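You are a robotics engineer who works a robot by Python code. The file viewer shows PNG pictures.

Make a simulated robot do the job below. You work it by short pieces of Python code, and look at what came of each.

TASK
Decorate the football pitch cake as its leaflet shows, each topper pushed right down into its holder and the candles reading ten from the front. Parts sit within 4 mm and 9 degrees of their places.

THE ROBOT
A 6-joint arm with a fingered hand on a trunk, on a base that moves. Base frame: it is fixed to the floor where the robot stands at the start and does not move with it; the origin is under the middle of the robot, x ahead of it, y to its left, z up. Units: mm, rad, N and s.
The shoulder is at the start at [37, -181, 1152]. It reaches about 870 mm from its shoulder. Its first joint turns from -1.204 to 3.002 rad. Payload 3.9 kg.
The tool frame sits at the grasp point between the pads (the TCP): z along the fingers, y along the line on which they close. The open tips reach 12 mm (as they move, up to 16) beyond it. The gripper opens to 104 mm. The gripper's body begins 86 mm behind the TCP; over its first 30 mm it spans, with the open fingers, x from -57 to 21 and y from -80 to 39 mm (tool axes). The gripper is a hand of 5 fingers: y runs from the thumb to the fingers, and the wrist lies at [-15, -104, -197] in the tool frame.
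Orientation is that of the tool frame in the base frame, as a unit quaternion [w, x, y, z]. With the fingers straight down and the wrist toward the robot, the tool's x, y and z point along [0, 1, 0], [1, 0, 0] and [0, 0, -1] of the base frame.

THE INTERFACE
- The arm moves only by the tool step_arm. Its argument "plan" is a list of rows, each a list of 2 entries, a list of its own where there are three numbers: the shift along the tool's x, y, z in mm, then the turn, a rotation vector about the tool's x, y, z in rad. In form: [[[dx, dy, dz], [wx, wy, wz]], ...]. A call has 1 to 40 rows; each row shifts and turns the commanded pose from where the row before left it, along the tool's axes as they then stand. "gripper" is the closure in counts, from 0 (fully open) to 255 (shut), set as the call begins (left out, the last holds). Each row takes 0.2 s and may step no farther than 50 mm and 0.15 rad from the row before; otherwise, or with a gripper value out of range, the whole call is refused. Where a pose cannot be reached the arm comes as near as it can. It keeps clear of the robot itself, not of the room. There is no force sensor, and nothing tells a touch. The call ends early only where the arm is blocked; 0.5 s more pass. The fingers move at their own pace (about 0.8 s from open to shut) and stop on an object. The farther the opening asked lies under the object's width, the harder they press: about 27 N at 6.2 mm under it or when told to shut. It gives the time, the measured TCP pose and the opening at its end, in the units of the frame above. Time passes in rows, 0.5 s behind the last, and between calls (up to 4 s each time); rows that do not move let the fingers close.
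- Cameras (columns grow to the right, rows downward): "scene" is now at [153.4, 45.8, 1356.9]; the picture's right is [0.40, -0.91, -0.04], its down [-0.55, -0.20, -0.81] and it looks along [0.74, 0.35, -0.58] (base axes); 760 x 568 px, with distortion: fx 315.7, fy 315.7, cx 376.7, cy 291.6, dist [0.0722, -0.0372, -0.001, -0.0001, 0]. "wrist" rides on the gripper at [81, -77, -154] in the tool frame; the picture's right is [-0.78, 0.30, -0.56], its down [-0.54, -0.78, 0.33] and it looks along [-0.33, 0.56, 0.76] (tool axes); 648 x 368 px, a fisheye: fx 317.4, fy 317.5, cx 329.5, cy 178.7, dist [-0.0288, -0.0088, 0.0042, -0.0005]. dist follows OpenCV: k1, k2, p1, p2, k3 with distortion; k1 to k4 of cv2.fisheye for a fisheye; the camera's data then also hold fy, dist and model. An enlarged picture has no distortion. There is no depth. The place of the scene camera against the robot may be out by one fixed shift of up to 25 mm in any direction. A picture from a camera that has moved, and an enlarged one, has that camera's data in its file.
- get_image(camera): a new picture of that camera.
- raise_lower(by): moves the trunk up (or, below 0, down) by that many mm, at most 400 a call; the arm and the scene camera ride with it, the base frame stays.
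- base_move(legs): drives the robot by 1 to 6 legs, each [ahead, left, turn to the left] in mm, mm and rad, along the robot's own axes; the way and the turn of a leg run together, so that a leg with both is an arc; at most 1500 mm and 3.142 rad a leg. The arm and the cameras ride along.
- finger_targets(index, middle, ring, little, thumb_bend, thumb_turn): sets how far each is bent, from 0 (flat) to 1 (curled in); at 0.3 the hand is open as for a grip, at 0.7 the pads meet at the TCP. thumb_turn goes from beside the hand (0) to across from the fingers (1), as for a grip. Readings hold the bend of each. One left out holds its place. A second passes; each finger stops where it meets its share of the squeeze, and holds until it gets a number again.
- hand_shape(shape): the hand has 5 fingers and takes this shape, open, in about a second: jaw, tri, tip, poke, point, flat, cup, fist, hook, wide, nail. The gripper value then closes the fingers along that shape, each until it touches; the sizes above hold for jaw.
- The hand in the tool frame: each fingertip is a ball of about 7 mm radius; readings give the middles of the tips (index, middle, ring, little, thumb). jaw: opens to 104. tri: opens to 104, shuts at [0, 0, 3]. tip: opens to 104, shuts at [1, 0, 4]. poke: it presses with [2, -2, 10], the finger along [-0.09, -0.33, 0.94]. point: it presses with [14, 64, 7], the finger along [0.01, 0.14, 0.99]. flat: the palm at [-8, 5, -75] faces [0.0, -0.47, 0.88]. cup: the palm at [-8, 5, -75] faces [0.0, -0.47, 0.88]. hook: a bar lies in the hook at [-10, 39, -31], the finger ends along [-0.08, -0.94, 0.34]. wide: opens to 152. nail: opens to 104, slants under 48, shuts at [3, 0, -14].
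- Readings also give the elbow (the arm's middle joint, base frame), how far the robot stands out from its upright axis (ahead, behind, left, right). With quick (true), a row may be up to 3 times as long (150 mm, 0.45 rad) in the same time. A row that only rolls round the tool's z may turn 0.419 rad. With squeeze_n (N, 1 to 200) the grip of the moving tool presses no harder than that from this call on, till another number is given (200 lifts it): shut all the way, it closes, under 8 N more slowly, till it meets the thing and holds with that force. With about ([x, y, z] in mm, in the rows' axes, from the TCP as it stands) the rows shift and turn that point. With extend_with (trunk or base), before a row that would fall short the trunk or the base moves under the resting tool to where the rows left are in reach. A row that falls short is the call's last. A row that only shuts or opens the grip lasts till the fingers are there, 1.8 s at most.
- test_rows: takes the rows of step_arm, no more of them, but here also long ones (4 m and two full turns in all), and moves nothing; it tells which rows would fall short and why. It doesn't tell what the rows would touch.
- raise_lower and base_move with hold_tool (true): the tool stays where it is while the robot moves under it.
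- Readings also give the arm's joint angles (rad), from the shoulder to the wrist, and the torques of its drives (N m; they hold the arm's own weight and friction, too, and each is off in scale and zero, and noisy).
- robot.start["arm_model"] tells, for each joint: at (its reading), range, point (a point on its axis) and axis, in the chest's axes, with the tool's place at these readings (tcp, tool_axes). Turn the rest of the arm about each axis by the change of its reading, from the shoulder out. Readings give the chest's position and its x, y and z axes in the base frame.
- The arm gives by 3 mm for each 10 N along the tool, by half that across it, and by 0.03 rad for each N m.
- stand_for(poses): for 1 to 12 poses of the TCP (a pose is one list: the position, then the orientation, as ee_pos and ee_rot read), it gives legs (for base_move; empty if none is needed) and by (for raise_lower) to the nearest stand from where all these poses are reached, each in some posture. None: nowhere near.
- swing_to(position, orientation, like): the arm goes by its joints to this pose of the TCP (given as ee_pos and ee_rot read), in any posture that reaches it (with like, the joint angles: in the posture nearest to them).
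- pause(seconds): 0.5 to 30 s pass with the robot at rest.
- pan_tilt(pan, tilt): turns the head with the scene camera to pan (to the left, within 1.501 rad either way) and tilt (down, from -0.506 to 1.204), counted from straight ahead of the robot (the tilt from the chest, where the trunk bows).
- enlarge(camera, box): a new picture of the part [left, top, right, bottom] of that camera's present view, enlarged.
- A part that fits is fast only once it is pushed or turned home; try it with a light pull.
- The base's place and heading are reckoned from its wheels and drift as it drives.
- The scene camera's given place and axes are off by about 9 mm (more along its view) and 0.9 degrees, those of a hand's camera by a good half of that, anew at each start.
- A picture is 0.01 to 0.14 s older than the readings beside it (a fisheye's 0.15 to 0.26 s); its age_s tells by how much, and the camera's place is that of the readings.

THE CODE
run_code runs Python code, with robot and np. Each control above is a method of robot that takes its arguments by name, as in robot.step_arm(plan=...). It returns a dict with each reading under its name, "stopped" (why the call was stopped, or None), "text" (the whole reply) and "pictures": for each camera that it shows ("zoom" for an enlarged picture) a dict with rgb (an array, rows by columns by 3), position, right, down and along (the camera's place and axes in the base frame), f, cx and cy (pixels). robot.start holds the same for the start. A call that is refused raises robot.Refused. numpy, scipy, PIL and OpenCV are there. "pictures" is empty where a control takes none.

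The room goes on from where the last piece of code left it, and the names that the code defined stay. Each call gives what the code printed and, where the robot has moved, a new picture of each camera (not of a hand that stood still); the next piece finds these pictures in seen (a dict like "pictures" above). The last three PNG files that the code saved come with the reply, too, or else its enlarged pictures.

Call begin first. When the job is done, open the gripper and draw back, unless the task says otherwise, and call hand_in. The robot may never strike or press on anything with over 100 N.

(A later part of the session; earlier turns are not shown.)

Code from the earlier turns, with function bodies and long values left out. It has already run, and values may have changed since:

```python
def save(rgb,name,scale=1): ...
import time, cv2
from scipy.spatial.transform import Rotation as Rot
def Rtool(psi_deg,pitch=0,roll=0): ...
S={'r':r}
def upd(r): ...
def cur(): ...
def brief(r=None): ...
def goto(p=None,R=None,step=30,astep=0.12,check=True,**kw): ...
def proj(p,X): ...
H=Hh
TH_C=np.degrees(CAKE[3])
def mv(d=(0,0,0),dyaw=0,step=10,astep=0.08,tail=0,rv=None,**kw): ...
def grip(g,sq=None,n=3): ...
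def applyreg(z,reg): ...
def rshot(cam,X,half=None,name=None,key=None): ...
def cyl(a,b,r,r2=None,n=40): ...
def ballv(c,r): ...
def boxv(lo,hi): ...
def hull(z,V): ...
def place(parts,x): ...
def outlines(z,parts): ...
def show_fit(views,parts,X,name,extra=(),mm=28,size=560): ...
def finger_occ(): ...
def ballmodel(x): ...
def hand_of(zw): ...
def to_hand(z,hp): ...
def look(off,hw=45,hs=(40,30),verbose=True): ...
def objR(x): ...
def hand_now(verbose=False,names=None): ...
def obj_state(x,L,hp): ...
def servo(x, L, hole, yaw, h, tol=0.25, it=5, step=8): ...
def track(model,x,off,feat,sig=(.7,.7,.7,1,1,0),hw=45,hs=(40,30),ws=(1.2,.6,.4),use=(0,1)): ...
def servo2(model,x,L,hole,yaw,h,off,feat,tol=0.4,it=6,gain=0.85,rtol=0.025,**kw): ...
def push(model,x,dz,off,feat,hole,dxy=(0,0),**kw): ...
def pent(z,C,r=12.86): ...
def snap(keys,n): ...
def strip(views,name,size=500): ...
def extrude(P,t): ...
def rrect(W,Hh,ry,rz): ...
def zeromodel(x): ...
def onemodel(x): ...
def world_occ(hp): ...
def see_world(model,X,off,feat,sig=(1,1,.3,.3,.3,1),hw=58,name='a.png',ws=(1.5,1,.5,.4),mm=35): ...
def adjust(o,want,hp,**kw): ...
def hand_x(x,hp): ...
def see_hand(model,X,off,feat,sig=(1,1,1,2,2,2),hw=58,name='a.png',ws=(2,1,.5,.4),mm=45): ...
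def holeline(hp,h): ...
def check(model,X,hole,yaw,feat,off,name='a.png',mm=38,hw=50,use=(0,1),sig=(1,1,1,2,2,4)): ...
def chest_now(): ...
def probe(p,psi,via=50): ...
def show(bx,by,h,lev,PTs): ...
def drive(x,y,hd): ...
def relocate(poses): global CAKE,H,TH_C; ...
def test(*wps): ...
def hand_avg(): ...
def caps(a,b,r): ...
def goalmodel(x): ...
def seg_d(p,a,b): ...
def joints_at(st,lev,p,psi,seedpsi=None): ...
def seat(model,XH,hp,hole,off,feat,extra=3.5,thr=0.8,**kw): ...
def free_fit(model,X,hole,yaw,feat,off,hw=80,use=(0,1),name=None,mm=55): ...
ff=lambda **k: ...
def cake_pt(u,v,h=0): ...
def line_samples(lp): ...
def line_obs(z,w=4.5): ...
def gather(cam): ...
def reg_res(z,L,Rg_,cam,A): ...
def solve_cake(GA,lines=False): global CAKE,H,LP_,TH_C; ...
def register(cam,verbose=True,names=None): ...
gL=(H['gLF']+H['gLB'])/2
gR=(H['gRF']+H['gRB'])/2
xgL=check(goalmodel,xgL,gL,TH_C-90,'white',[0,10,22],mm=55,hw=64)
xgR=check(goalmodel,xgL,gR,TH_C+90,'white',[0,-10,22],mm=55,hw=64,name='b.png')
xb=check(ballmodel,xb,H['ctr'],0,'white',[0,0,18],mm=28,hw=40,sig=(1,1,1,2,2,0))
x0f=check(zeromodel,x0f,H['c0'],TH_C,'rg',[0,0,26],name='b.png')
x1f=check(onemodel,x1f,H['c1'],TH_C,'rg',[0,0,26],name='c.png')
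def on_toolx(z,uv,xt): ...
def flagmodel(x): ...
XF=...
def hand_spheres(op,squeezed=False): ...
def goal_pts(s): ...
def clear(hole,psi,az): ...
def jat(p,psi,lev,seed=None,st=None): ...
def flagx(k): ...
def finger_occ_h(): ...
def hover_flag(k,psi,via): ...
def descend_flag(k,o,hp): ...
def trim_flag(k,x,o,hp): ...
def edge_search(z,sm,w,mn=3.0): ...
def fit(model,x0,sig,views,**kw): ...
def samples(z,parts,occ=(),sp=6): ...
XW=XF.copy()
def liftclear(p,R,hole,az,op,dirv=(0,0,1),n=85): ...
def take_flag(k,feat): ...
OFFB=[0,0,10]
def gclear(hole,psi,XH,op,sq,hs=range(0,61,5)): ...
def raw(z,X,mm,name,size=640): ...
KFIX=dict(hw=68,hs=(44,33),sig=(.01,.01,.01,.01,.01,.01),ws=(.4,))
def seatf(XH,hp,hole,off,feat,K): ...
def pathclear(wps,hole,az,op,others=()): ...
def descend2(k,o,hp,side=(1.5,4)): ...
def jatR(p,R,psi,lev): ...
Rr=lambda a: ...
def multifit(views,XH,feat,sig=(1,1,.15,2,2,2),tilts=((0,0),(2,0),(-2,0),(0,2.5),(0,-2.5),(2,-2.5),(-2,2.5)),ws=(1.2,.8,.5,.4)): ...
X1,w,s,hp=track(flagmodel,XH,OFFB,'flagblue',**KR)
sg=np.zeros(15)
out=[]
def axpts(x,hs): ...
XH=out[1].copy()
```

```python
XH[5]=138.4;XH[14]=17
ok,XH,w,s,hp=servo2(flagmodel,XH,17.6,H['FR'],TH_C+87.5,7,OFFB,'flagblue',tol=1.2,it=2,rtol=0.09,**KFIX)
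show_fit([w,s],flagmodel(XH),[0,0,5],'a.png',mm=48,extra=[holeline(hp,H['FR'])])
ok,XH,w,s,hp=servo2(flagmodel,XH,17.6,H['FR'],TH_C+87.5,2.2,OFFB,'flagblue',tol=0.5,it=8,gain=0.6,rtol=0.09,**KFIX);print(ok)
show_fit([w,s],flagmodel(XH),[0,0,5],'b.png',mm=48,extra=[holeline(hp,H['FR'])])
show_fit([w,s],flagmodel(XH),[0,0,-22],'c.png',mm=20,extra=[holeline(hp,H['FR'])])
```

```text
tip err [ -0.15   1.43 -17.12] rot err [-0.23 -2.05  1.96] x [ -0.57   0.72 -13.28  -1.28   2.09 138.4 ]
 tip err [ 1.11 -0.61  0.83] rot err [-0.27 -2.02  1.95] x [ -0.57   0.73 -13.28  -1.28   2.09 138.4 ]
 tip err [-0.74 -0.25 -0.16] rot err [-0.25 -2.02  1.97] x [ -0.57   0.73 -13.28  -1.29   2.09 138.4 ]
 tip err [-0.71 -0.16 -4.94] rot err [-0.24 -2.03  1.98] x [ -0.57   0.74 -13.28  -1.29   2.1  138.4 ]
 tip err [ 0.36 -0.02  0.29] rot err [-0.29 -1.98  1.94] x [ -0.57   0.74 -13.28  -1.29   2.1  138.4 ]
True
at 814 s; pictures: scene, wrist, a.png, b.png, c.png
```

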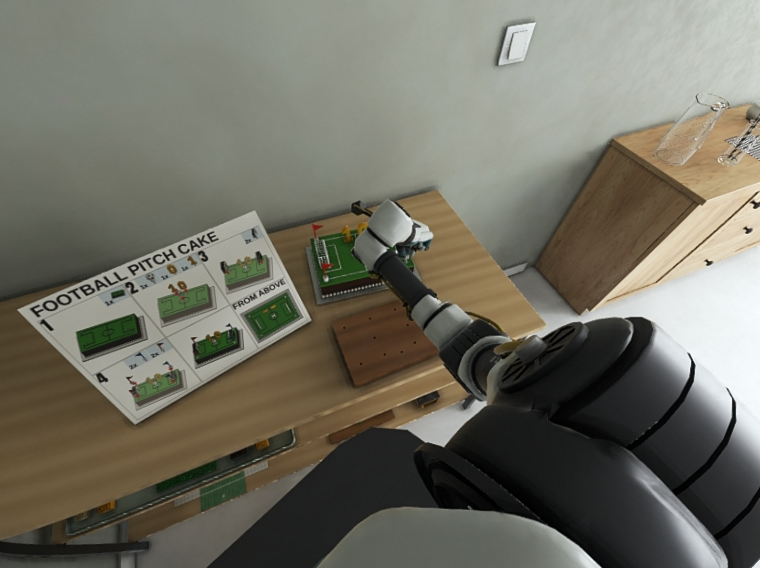

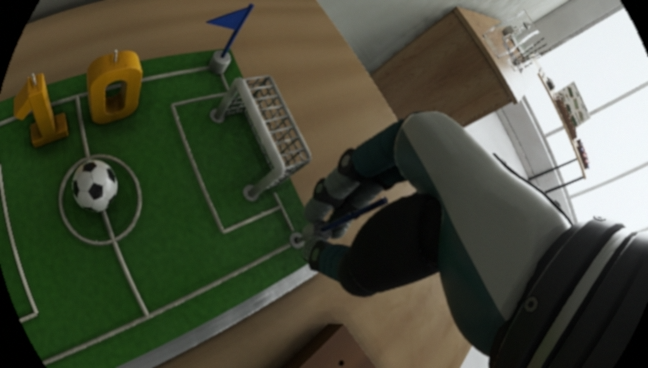

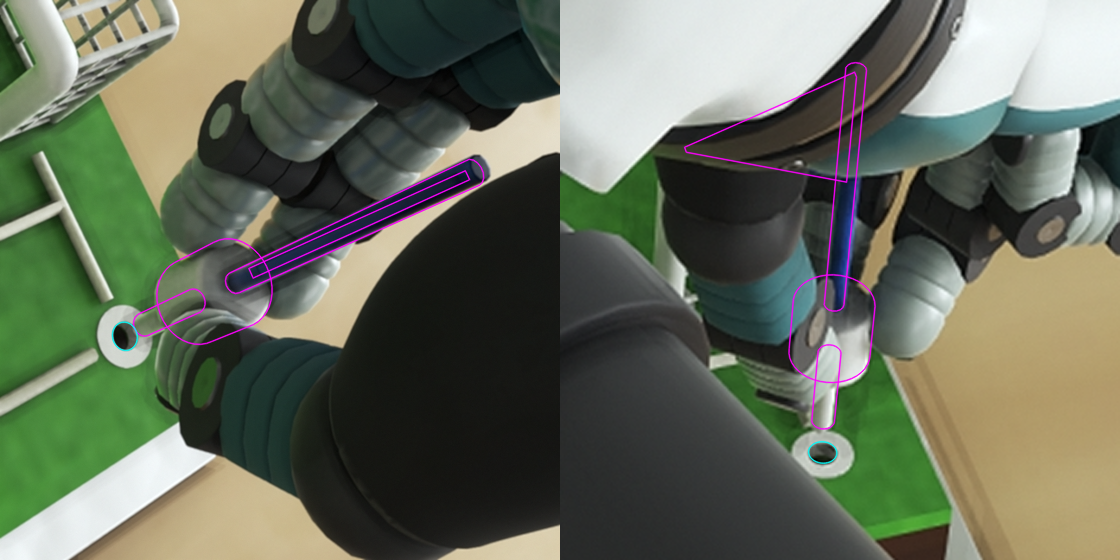

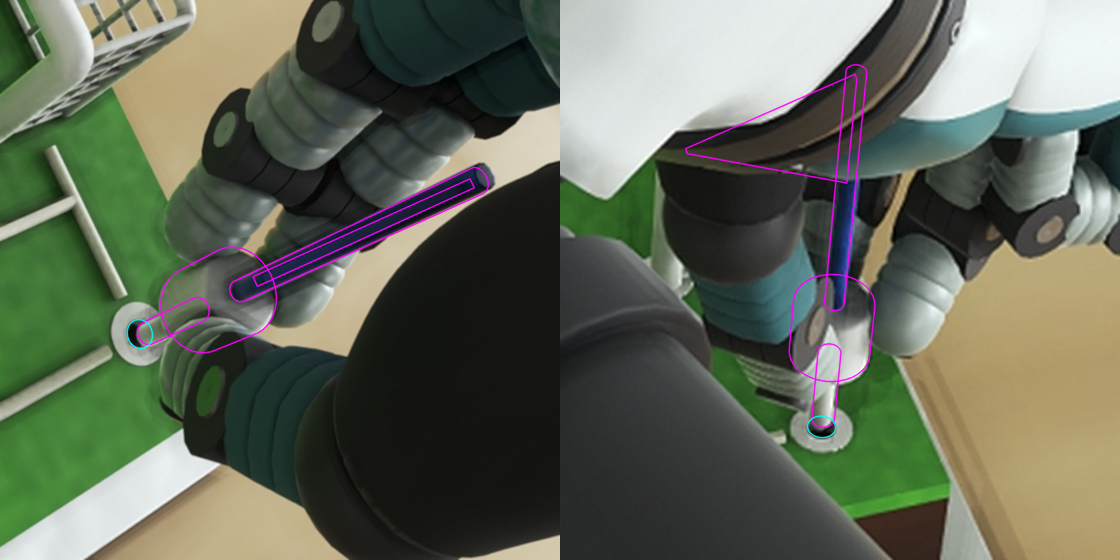

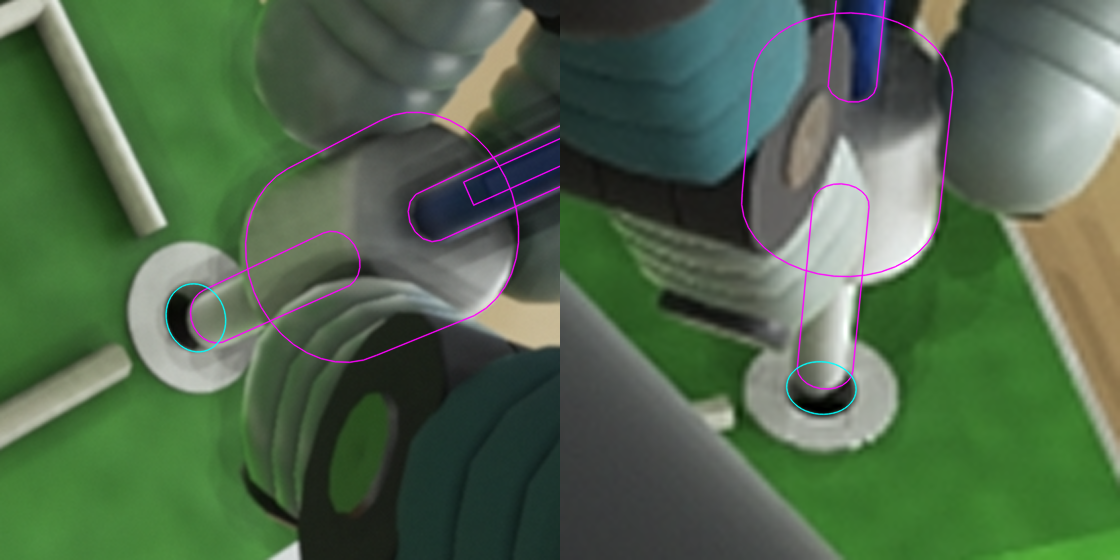

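```python
mv([0,0,-6],step=1.5,tail=1);XH[14]=9
w,s,hp=look(OFFB,68,(44,33),verbose=False);o,Ro,tip=obj_state(XH,17.6,hp);print('base',o-H['FR'],'tip',tip-H['FR'],S['r']['joint torques'])
show_fit([w,s],flagmodel(XH),[0,0,5],'b.png',mm=48,extra=[holeline(hp,H['FR'])])
show_fit([w,s],flagmodel(XH),[0,0,-18],'c.png',mm=20,extra=[holeline(hp,H['FR'])])
```

```text
base [-0.    0.4  13.34] tip [-0.64  0.49 -4.25] [10.84, 7.29, -0.81, 7.12, -1.23, 0.11, -0.03]
at 816 s; pictures: scene, wrist, b.png, c.png
```

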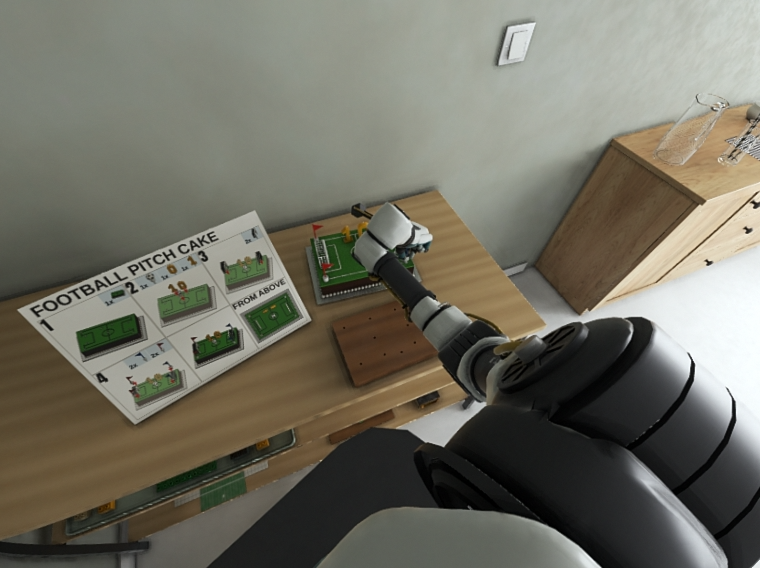

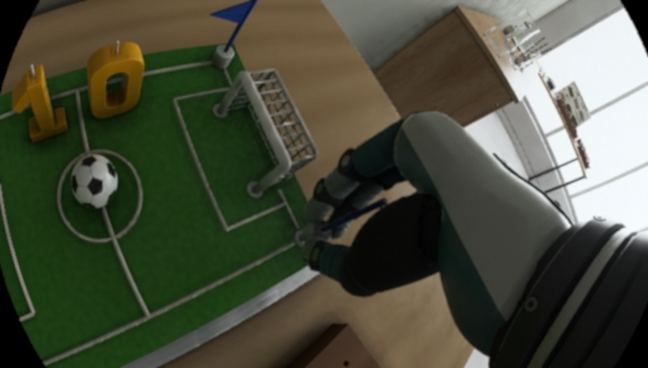

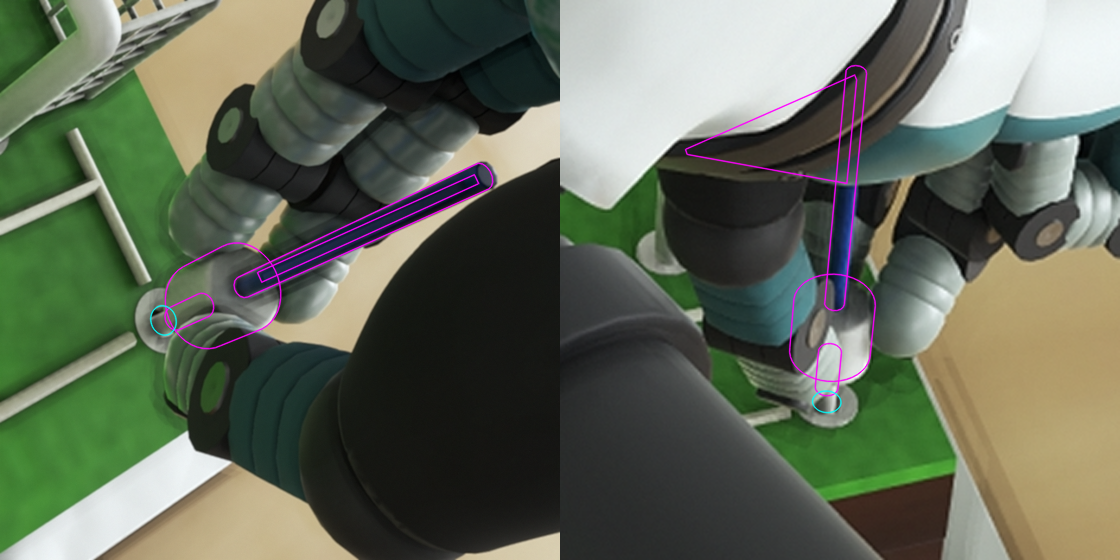

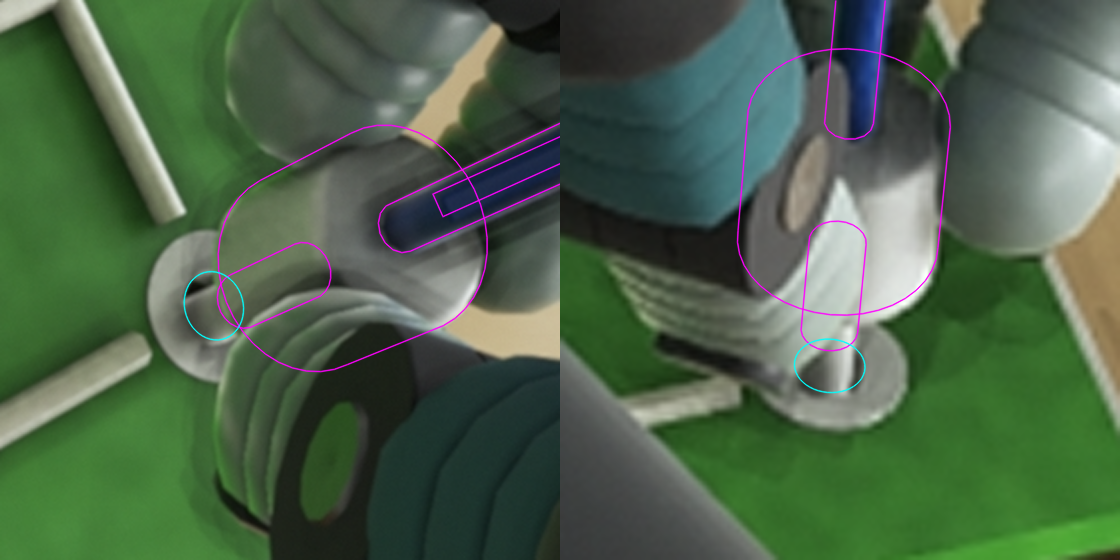

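```python
rv=np.radians([0,-1.2,0]);dR=Rot.from_rotvec(rv).as_matrix();c=H['FR'].copy()
mv(np.array([0.3,-0.2,-1])+(c-hp[0])-dR@(c-hp[0]),rv=rv,step=1,tail=1)
w,s,hp=look(OFFB,68,(44,33),verbose=False)
XH,w,s,hp,ok=seatf(XH,hp,H['FR'],OFFB,'flagblue',KFIX);print(ok);brief()
show_fit([w,s],flagmodel(XH),[0,0,10],'c.png',mm=48,extra=[holeline(hp,H['FR'])])
```

```text
cmd -4.5 hand z 876.96 x [ -0.57   0.74 -13.28  -1.29   2.1  138.4 ] base [-0.04  0.36  7.59] axis [ 1.   -0.58] yaw 87.0 tq [10.48, 7.65, -1.35, 7.13]
cmd -4.5 hand z 872.12 x [ -0.57   0.74 -13.28  -1.29   2.1  138.4 ] base [ 0.22 -0.03  2.75] axis [ 1.03 -0.54] yaw 87.0 tq [10.72, 6.86, -1.11, 7.26]
cmd -3.0482181398941064 hand z 870.37 x [ -0.57   0.74 -13.28  -1.29   2.1  138.4 ] base [ 0.17 -0.24  1.  ] axis [ 1.01 -0.55] yaw 87.0 tq [10.56, 6.84, -0.7, 6.97]
cmd -1.2960345122538002 hand z 869.46 x [ -0.57   0.74 -13.28  -1.29   2.1  138.4 ] base [-0.5   0.42  0.09] axis [ 1.03 -0.55] yaw 86.9 tq [10.62, 7.09, -1.41, 7.18]
cmd -2 hand z 869.18 x [ -0.56   0.74 -13.28  -1.29   2.1  138.4 ] base [-0.32  0.96 -0.19] axis [ 0.96 -0.51] yaw 86.9 tq [9.56, 6.38, -1.27, 6.15]
cmd -2 hand z 868.63 x [ -0.57   0.74 -13.28  -1.29   2.1  138.4 ] base [ 0.22  0.61 -0.74] axis [ 0.85 -0.6 ] yaw 87.0 tq [8.74, 6.56, -1.12, 5.21]
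True
t 826.5 pos [717.9, 98.9, 868.1] psi -51.5 z [   2.6   -0.2 -100. ] open 5.9 q [0.232, 0.408, 0.0, 1.318, -0.246, -1.372, 1.342] stop None
at 827 s; pictures: scene, wrist, c.png
```

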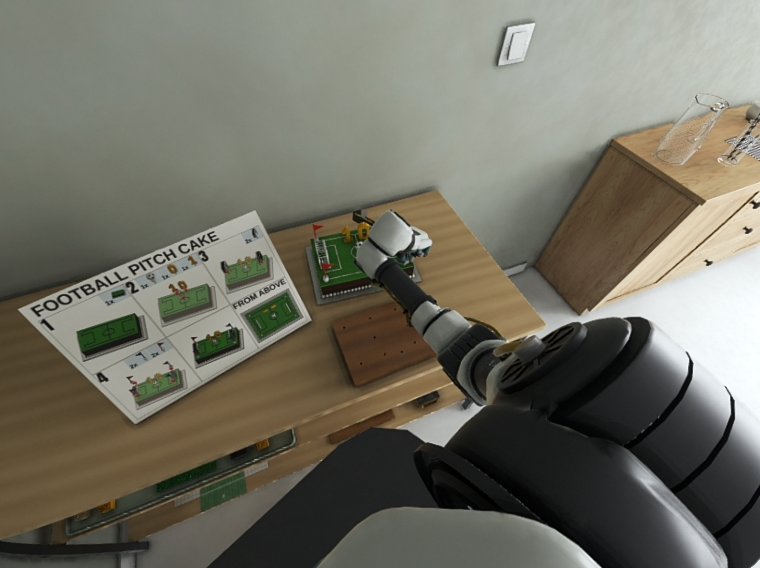

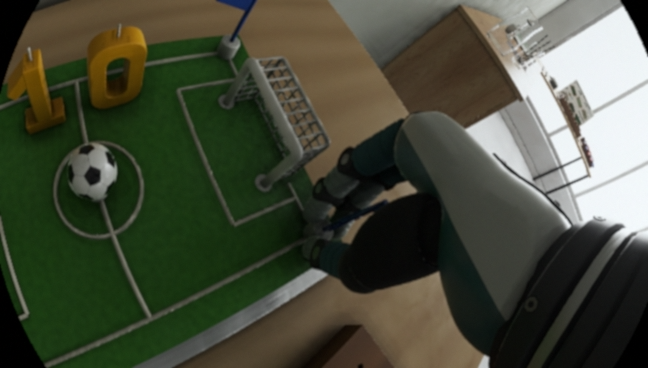

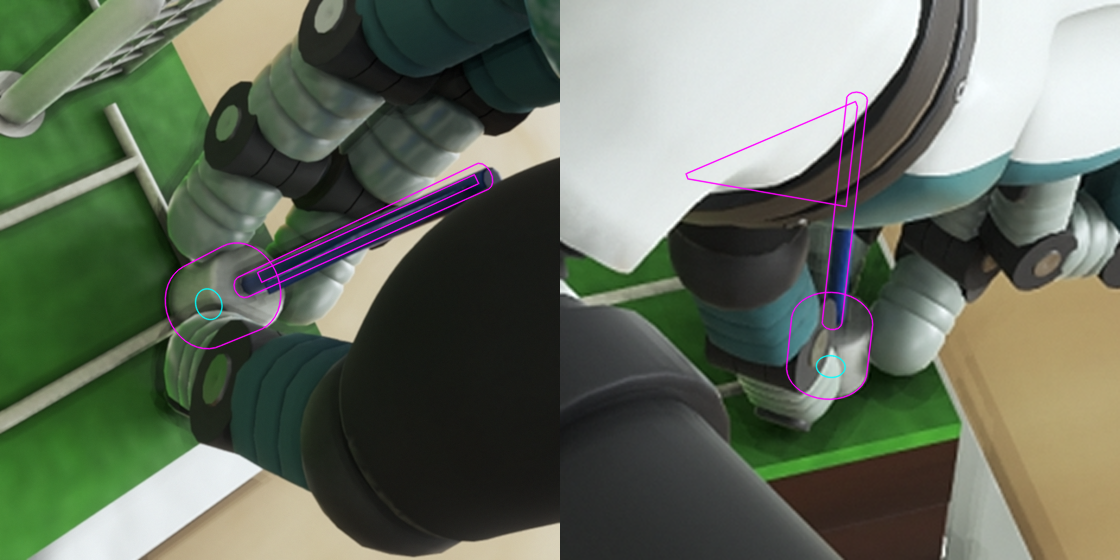

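```python
mv([0,0,2],step=1,tail=1)
grip(203,n=5)
x=check(flagmodel,XW,H['FR'],TH_C+90,'flagblue',[0,0,26],hw=62,name='b.png',mm=42,sig=(.5,.5,.3,.5,.5,3))
hp=look(OFFB,68,(44,33),verbose=False)[2];p=hp[0];psi0=np.degrees(np.arctan2(hp[1][1,0],hp[1][0,0]));print(p,psi0,cur()[0])
for a,b in((0,0),(1,-5),(1,-8),(-1,-8),(1,-12)):
    d=Rot.from_euler('z',psi0,degrees=True).apply([a,b,0])
    c=pathclear([(p+[0,0,12],psi0),(p+d+[0,0,26],psi0),(p+d+[0,0,95],psi0)],H['FR'],TH_C+93,5.3);print(a,b,c.min(0))
```

```text
grip 23.6 [[8.0, 17.4, 4.3], [-8.7, 16.9, 3.8], [-24.8, -6.5, -55.0], [-35.0, -7.4, -61.8], [0.0, -21.0, 3.3]] None
reg wrist 114 [] [1.45 0.41 0.05] [-0.07  0.04  0.02] res 0.30
reg scene 83 [] [-0.19 -0.03 -0.02] [-0.02 -0.01  0.03] res 0.26
offset [ 0.84 -0.88 -0.26] tilt [-1.01 -0.04] yaw err -3.1 inl 0.95
[717.37  98.64 868.61] -51.44418586657595 [718.6  99.5 868.8]
0 0 [9.39 2.31]
1 -5 [9.39 5.84]
1 -8 [9.39 6.43]
-1 -8 [9.39 6.43]
1 -12 [9.39 6.43]
at 830 s; pictures: scene, wrist, b.png
```

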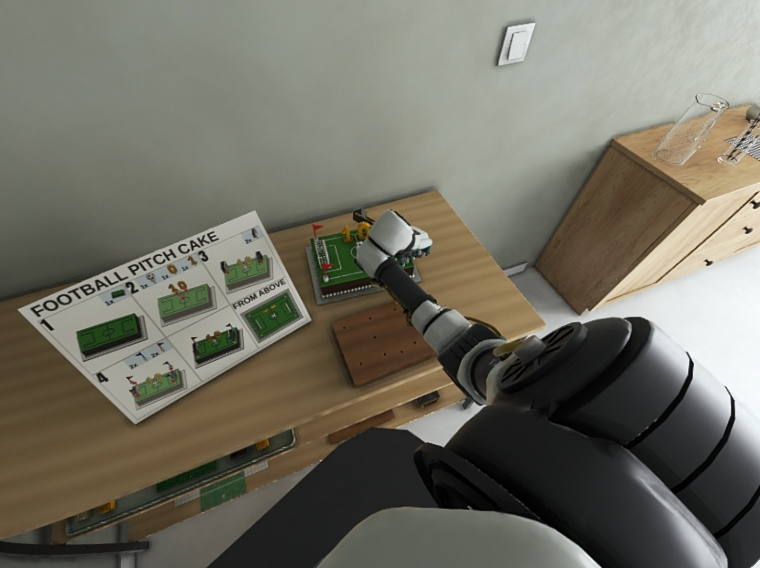

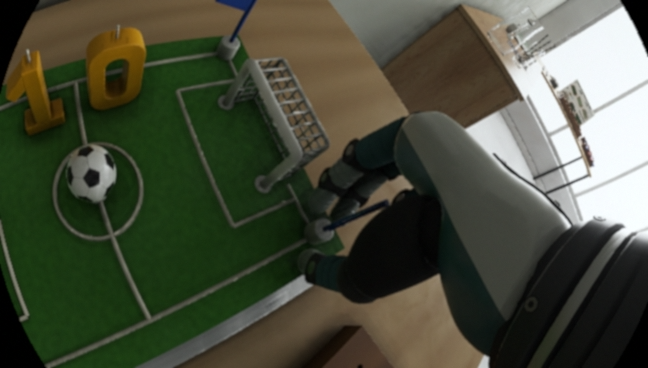

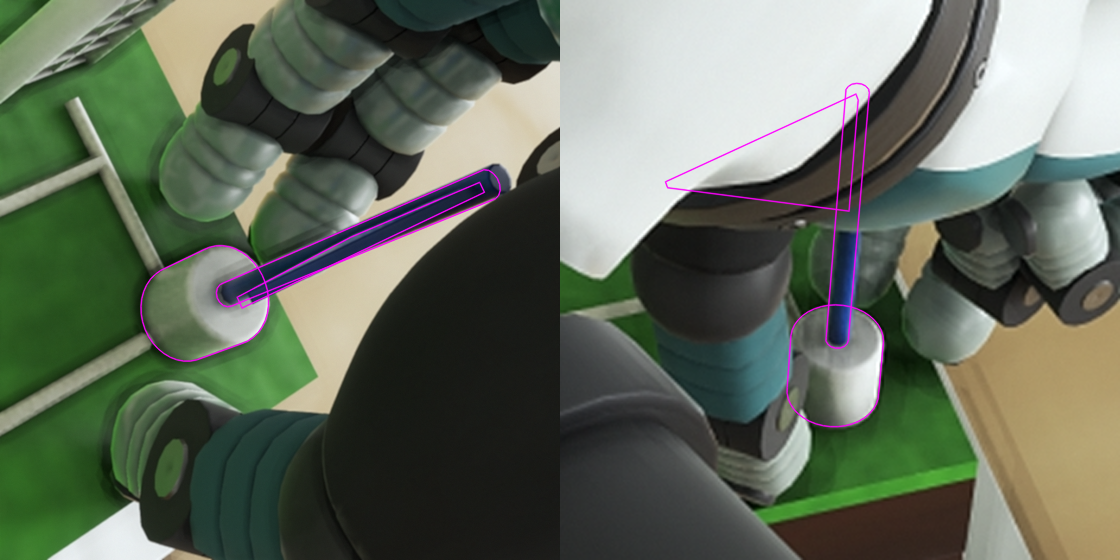

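```python
d=Rot.from_euler('z',psi0,degrees=True).apply([0,-10,0])
mv([0,0,12],step=3,tail=1);mv(d+[0,0,14],step=4,tail=1);goto(cur()[0]+[0,0,72],step=7);brief()
goto([715,125,975],Rtool(15),step=12,astep=0.08);brief()
xFR=check(flagmodel,XW,H['FR'],TH_C+90,'flagblue',[0,0,33],hw=50,mm=42)
```

```text
t 835.6 pos [708.4, 93.5, 964.0] psi -51.5 z [   2.3   -0.5 -100. ] open 20.5 q [0.227, 0.524, 0.0, 1.614, -0.127, -1.658, 1.278] stop None
t 838.9 pos [715.3, 125.4, 975.7] psi 14.8 z [   1.    -0.3 -100. ] open 20.5 q [-0.017, 0.909, 0.0, 1.794, 0.646, -1.087, 0.44] stop None
reg wrist 171 [] [-0.56  0.11 -0.38] [-0.09  0.06  0.05] res 0.32
reg scene 172 [] [-0.07 -0.06  0.17] [-0.02  0.02  0.03] res 0.19
offset [ 1.   -0.89 -0.64] tilt [0.34 0.57] yaw err -1.9 inl 0.94
at 839 s; pictures: scene, wrist, a.png
```

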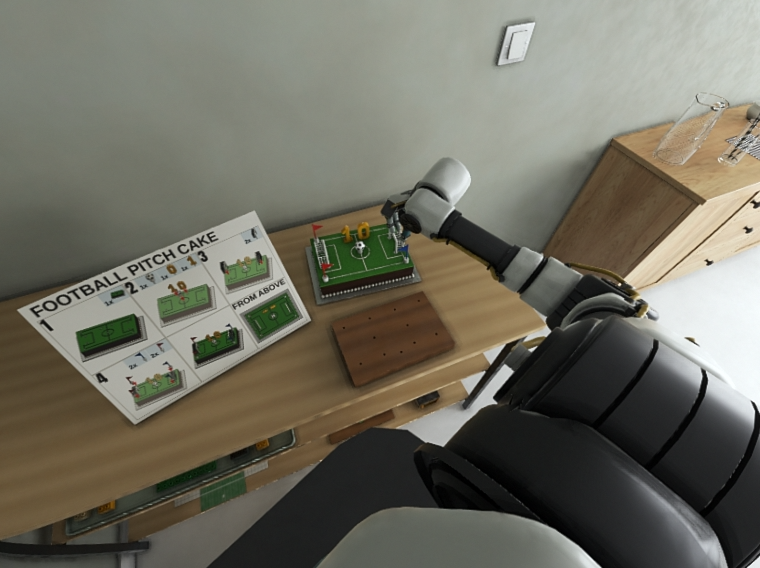

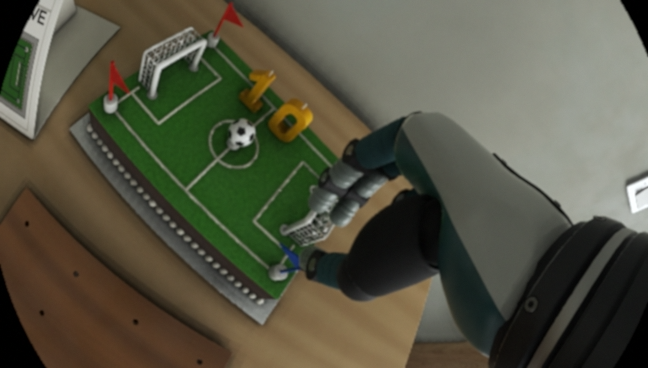

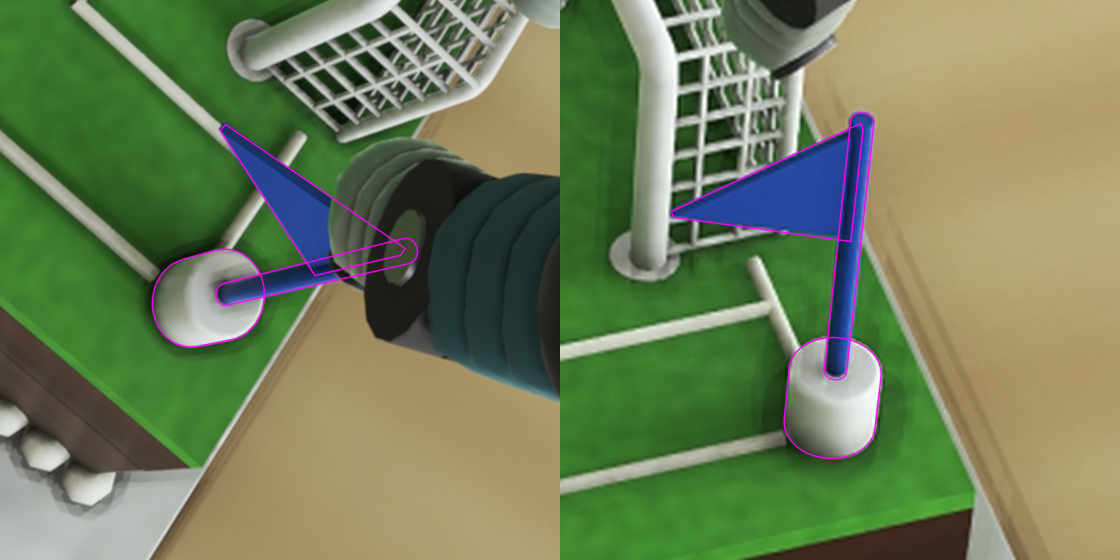

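```python
test(([790,95,990],50,6))
goto([790,95,990],Rtool(50),step=14,astep=0.08);brief()
print(xb[:6],x0f[:6],x1f[:6],xgL[:6],xgR[:6])
upd(robot.pause(seconds=0.5));register('wrist');register('scene')
def recheck(nm,model,X,hole,off,feat,hw=50,sig=(1,1,1,2,2,3),hs=(44,33),mm=42):
    c=np.array(hole)+off;vs=[rshot('wrist',c,hw),rshot('scene',c,hs)];hp=hand_of(vs[0])
    for z in vs:z['feat']=feat
    sg=np.zeros(len(X));sg[:6]=sig
    x=fit(model,X,sg,vs,occ=world_occ(hp),verbose=False,ws=(1.5,1,.5,.4))
    print(nm,'offset',x[:3]-hole,'tilt',x[3:5],'yaw %.1f (was %.1f)'%(x[5],X[5]),'inl %.2f'%S['inl'])
    show_fit(vs,model(x),c,nm+'.png',mm=mm,size=420);return x
a=recheck('ball',ballmodel,xb,H['ctr'],[0,0,18],'white',sig=(1,1,1,2,2,0))
a=recheck('c0',zeromodel,x0f,H['c0'],[0,0,28],'ylw')
a=recheck('c1',onemodel,x1f,H['c1'],[0,0,28],'ylw')
```

```text
every row is in reach
t 841.7 pos [790.4, 95.0, 987.6] psi 50.1 z [  -0.8    0.1 -100. ] open 20.5 q [0.555, 0.826, 0.0, 1.122, 1.124, -1.318, -0.742] stop None
[786.22 213.69 855.84  -0.08  -0.98   0.  ] [839.04 191.3  855.76   0.76   0.64   2.27] [837.32 237.91 856.02   0.05   0.66   1.63] [783.93 309.46 856.83   0.02   0.09 -88.52] [788.17 117.23 856.34   0.03  -0.02  91.85]
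reg wrist 175 [] [-0.01  0.93 -0.22] [-0.07  0.03  0.14] res 0.33
reg scene 173 [] [ 0.12 -0.02 -0.04] [-0.02  0.02  0.04] res 0.19
ball offset [-0.24  0.68 -0.38] tilt [ 0.45 -0.66] yaw 0.0 (was 0.0) inl 0.88
c0 offset [-0.08  0.35  0.18] tilt [-0.23  0.09] yaw 2.4 (was 2.3) inl 1.00
c1 offset [-0.63 -0.63  0.15] tilt [-0.08  0.2 ] yaw 1.8 (was 1.6) inl 0.95
at 842 s; pictures: scene, wrist, ball.png, c0.png, c1.png
```

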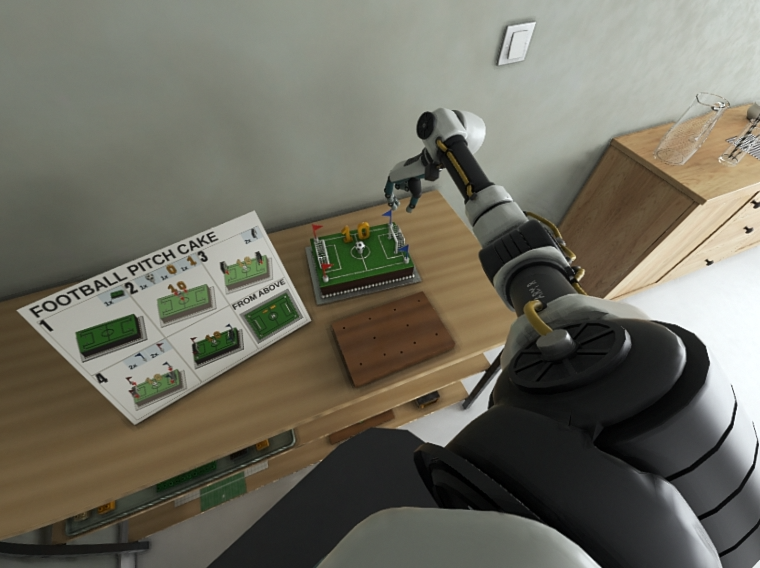

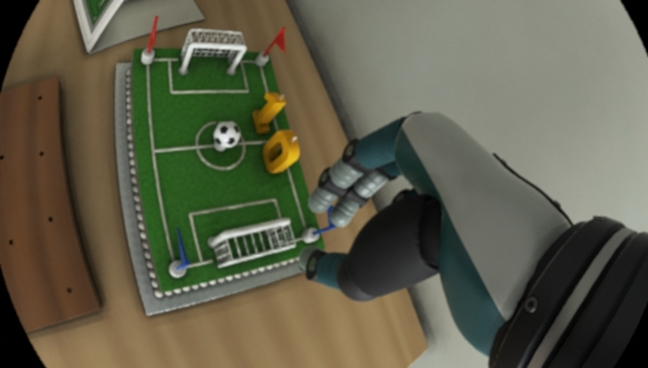

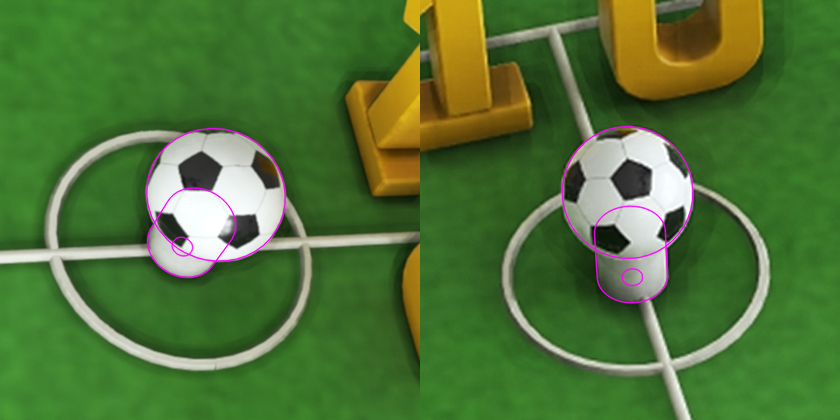

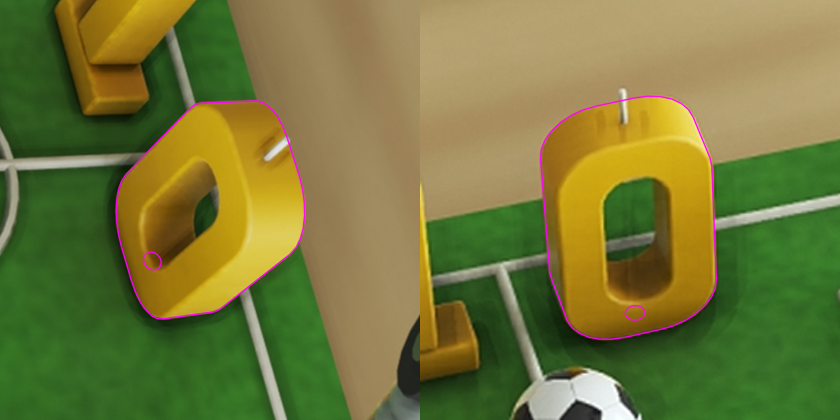

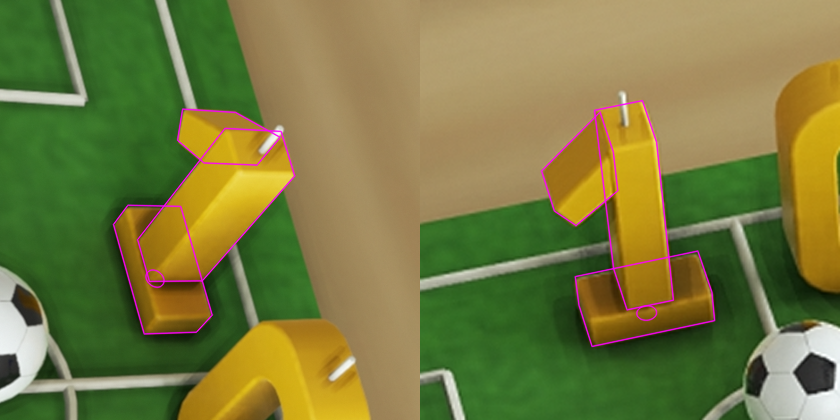

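```python
a=recheck('gL',goalmodel,xgL,gL,[0,0,22],'white',hw=55,hs=(56,42),mm=50,sig=(1,1,1,1.5,1.5,1.5))
b=recheck('gR',goalmodel,xgR,gR,[0,0,22],'white',hw=55,hs=(56,42),mm=50,sig=(1,1,1,1.5,1.5,1.5))
def Zs(box,cam='scene'):return robot.enlarge(camera=cam,box=box)['pictures']['zoom']['rgb']
i1=Zs([295,200,431,302]);i2=Zs([226,272,318,341]);i3=Zs([170,315,262,384]);i4=Zs([105,345,205,420])
save(np.vstack([np.hstack([i1,i2]),np.hstack([i3,i4])]),'cmp.png')
```

```text
gL offset [-0.26  0.35  0.62] tilt [0.04 0.01] yaw -88.5 (was -88.5) inl 0.90
gR offset [-0.58  0.02  0.68] tilt [-0.01 -0.05] yaw 92.0 (was 91.8) inl 0.95
at 842 s; pictures: gL.png, gR.png, cmp.png
```

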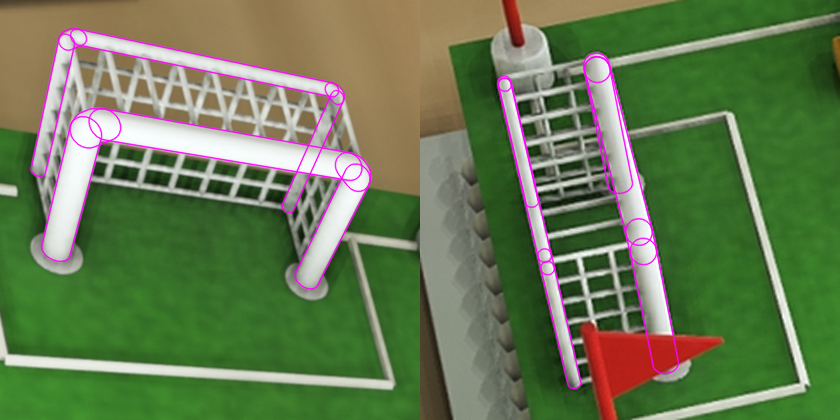

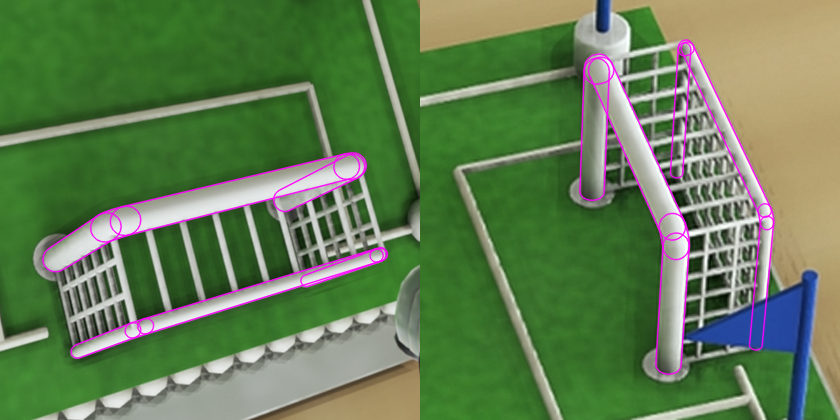

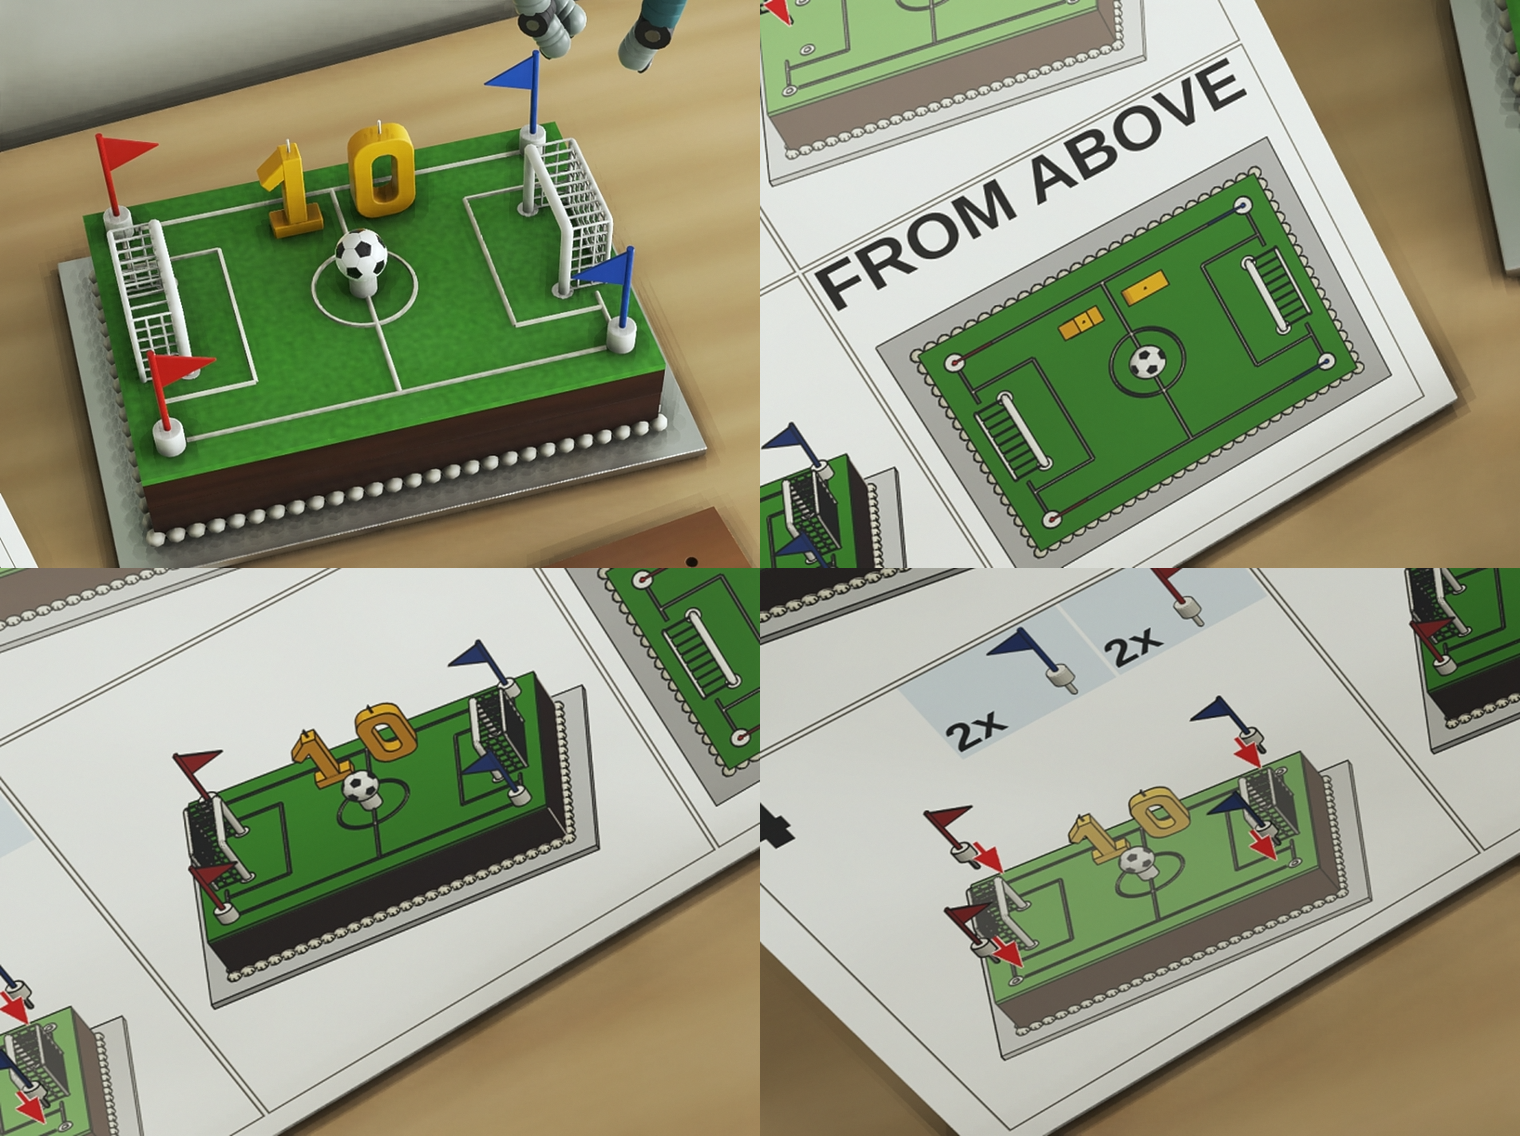

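```python
test(([770,70,1040],50,5),([700,10,1060],50,6))
goto([770,70,1040],Rtool(50),step=14);grip(0,n=6);brief()
for nm,az,ft in(('BL',-90,'flagred'),('FL',-90,'flagred'),('BR',90,'flagblue'),('FR',90,'flagblue')):
    print(nm);check(flagmodel,XW,H[nm],TH_C+az,ft,[0,0,33],hw=45,mm=42,name=nm+'.png')
```

```text
would fall short: row 10, 11 (row 10: the arm can't take that pose from this posture; short by 6.0 mm and 0.0 rad; the last pose is in reach with the trunk moved by -300.0 mm; with extend_with the robot looks for a place from which the rows are in reach)
grip 97.7 [[9.0, 58.3, 3.2], [-9.5, 59.2, 3.9], [-24.8, -6.5, -55.0], [-35.0, -7.4, -61.8], [0.6, -60.1, 2.3]] None
t 850.4 pos [769.9, 70.4, 1041.5] psi 50.1 z [   0.1   -0.4 -100. ] open 97.7 q [0.424, 1.011, 0.0, 1.319, 1.299, -1.319, -0.62] stop None
BL
reg wrist 174 [] [0.58 0.28 1.1 ] [-0.08 -0.1   0.13] res 0.53
reg scene 172 [] [-0.03 -0.01  0.16] [-0.03  0.02  0.03] res 0.20
offset [0.09 0.55 0.72] tilt [-0.11  0.06] yaw err 0.1 inl 0.95
FL
reg wrist 174 [] [1.05 0.51 1.19] [-0.1  -0.02  0.07] res 0.35
reg scene 171 [] [-0.01 -0.07  0.19] [-0.03  0.02  0.03] res 0.20
offset [-0.78  0.59 -0.1 ] tilt [-0.13  0.11] yaw err 0.0 inl 0.97
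BR
reg wrist 174 [] [1.02 0.46 1.24] [-0.09 -0.03  0.08] res 0.35
reg scene 172 [] [ 0.01 -0.07  0.19] [-0.03  0.02  0.02] res 0.20
offset [-0.22  0.59  0.34] tilt [-0.07  0.03] yaw err 3.4 inl 0.89
FR
reg wrist 174 [] [1.06 0.49 1.21] [-0.1  -0.02  0.07] res 0.36
reg scene 173 [] [-0.02 -0.08  0.19] [-0.03  0.02  0.02] res 0.20
offset [ 0.91 -0.84 -0.26] tilt [0.09 0.05] yaw err -2.9 inl 0.96
at 859 s; pictures: scene, wrist, FL.png, BR.png, FR.png
```

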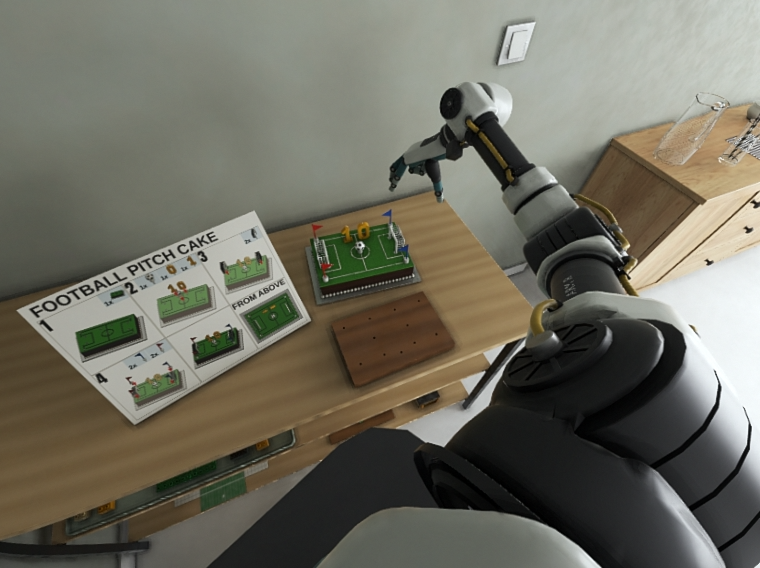

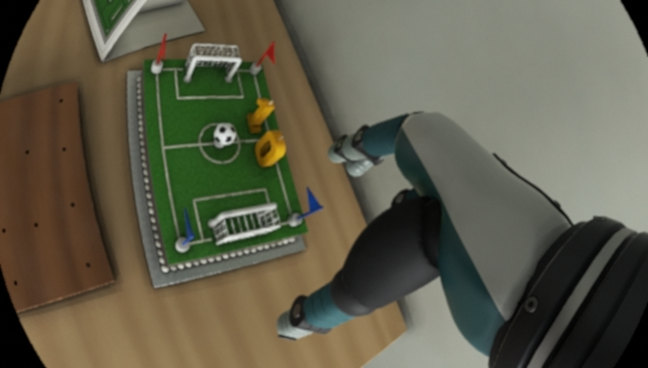

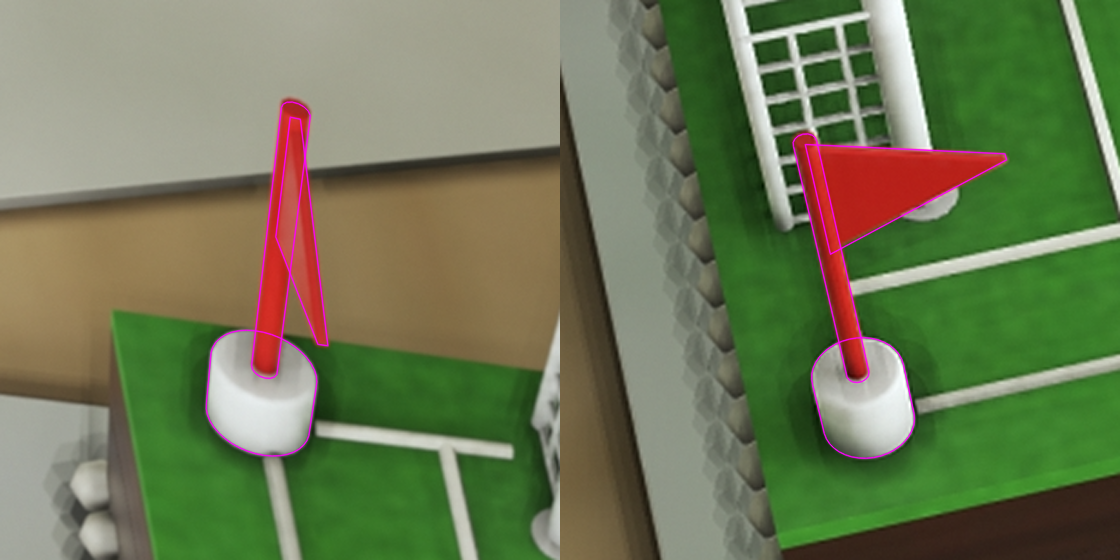

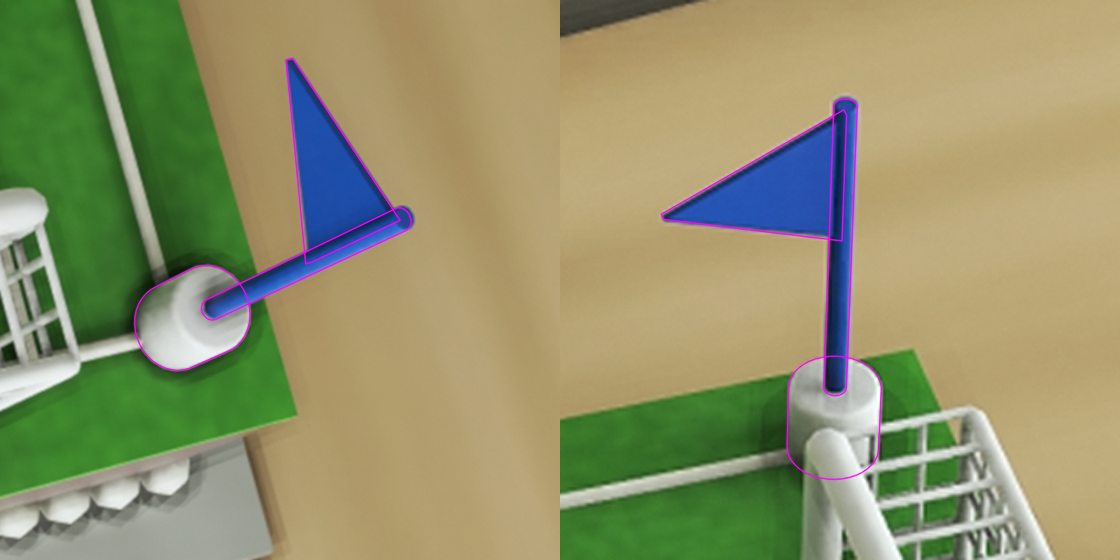

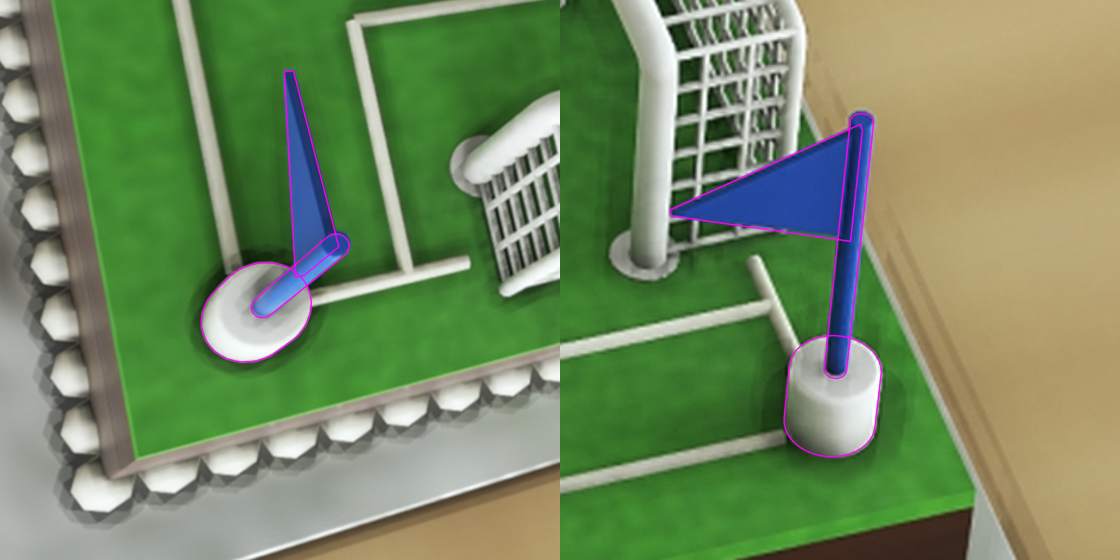

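```python
for tgt,ps in(([770,-10,1060],25),([775,10,1055],35),([780,40,1060],40)):
    try: goto(tgt,Rtool(ps),step=14,astep=0.07);break
    except RuntimeError as e: print(str(e)[:120])
upd(robot.pause(seconds=3));brief()
save(Zs([295,200,431,302]),'final.png')
```

```text
t 865.6 pos [769.6, -10.4, 1061.1] psi 25.4 z [  -0.6    0.6 -100. ] open 97.7 q [0.15, 1.265, 0.0, 1.388, 1.347, -1.028, -0.169] stop None
at 866 s; pictures: scene, wrist, final.png
```

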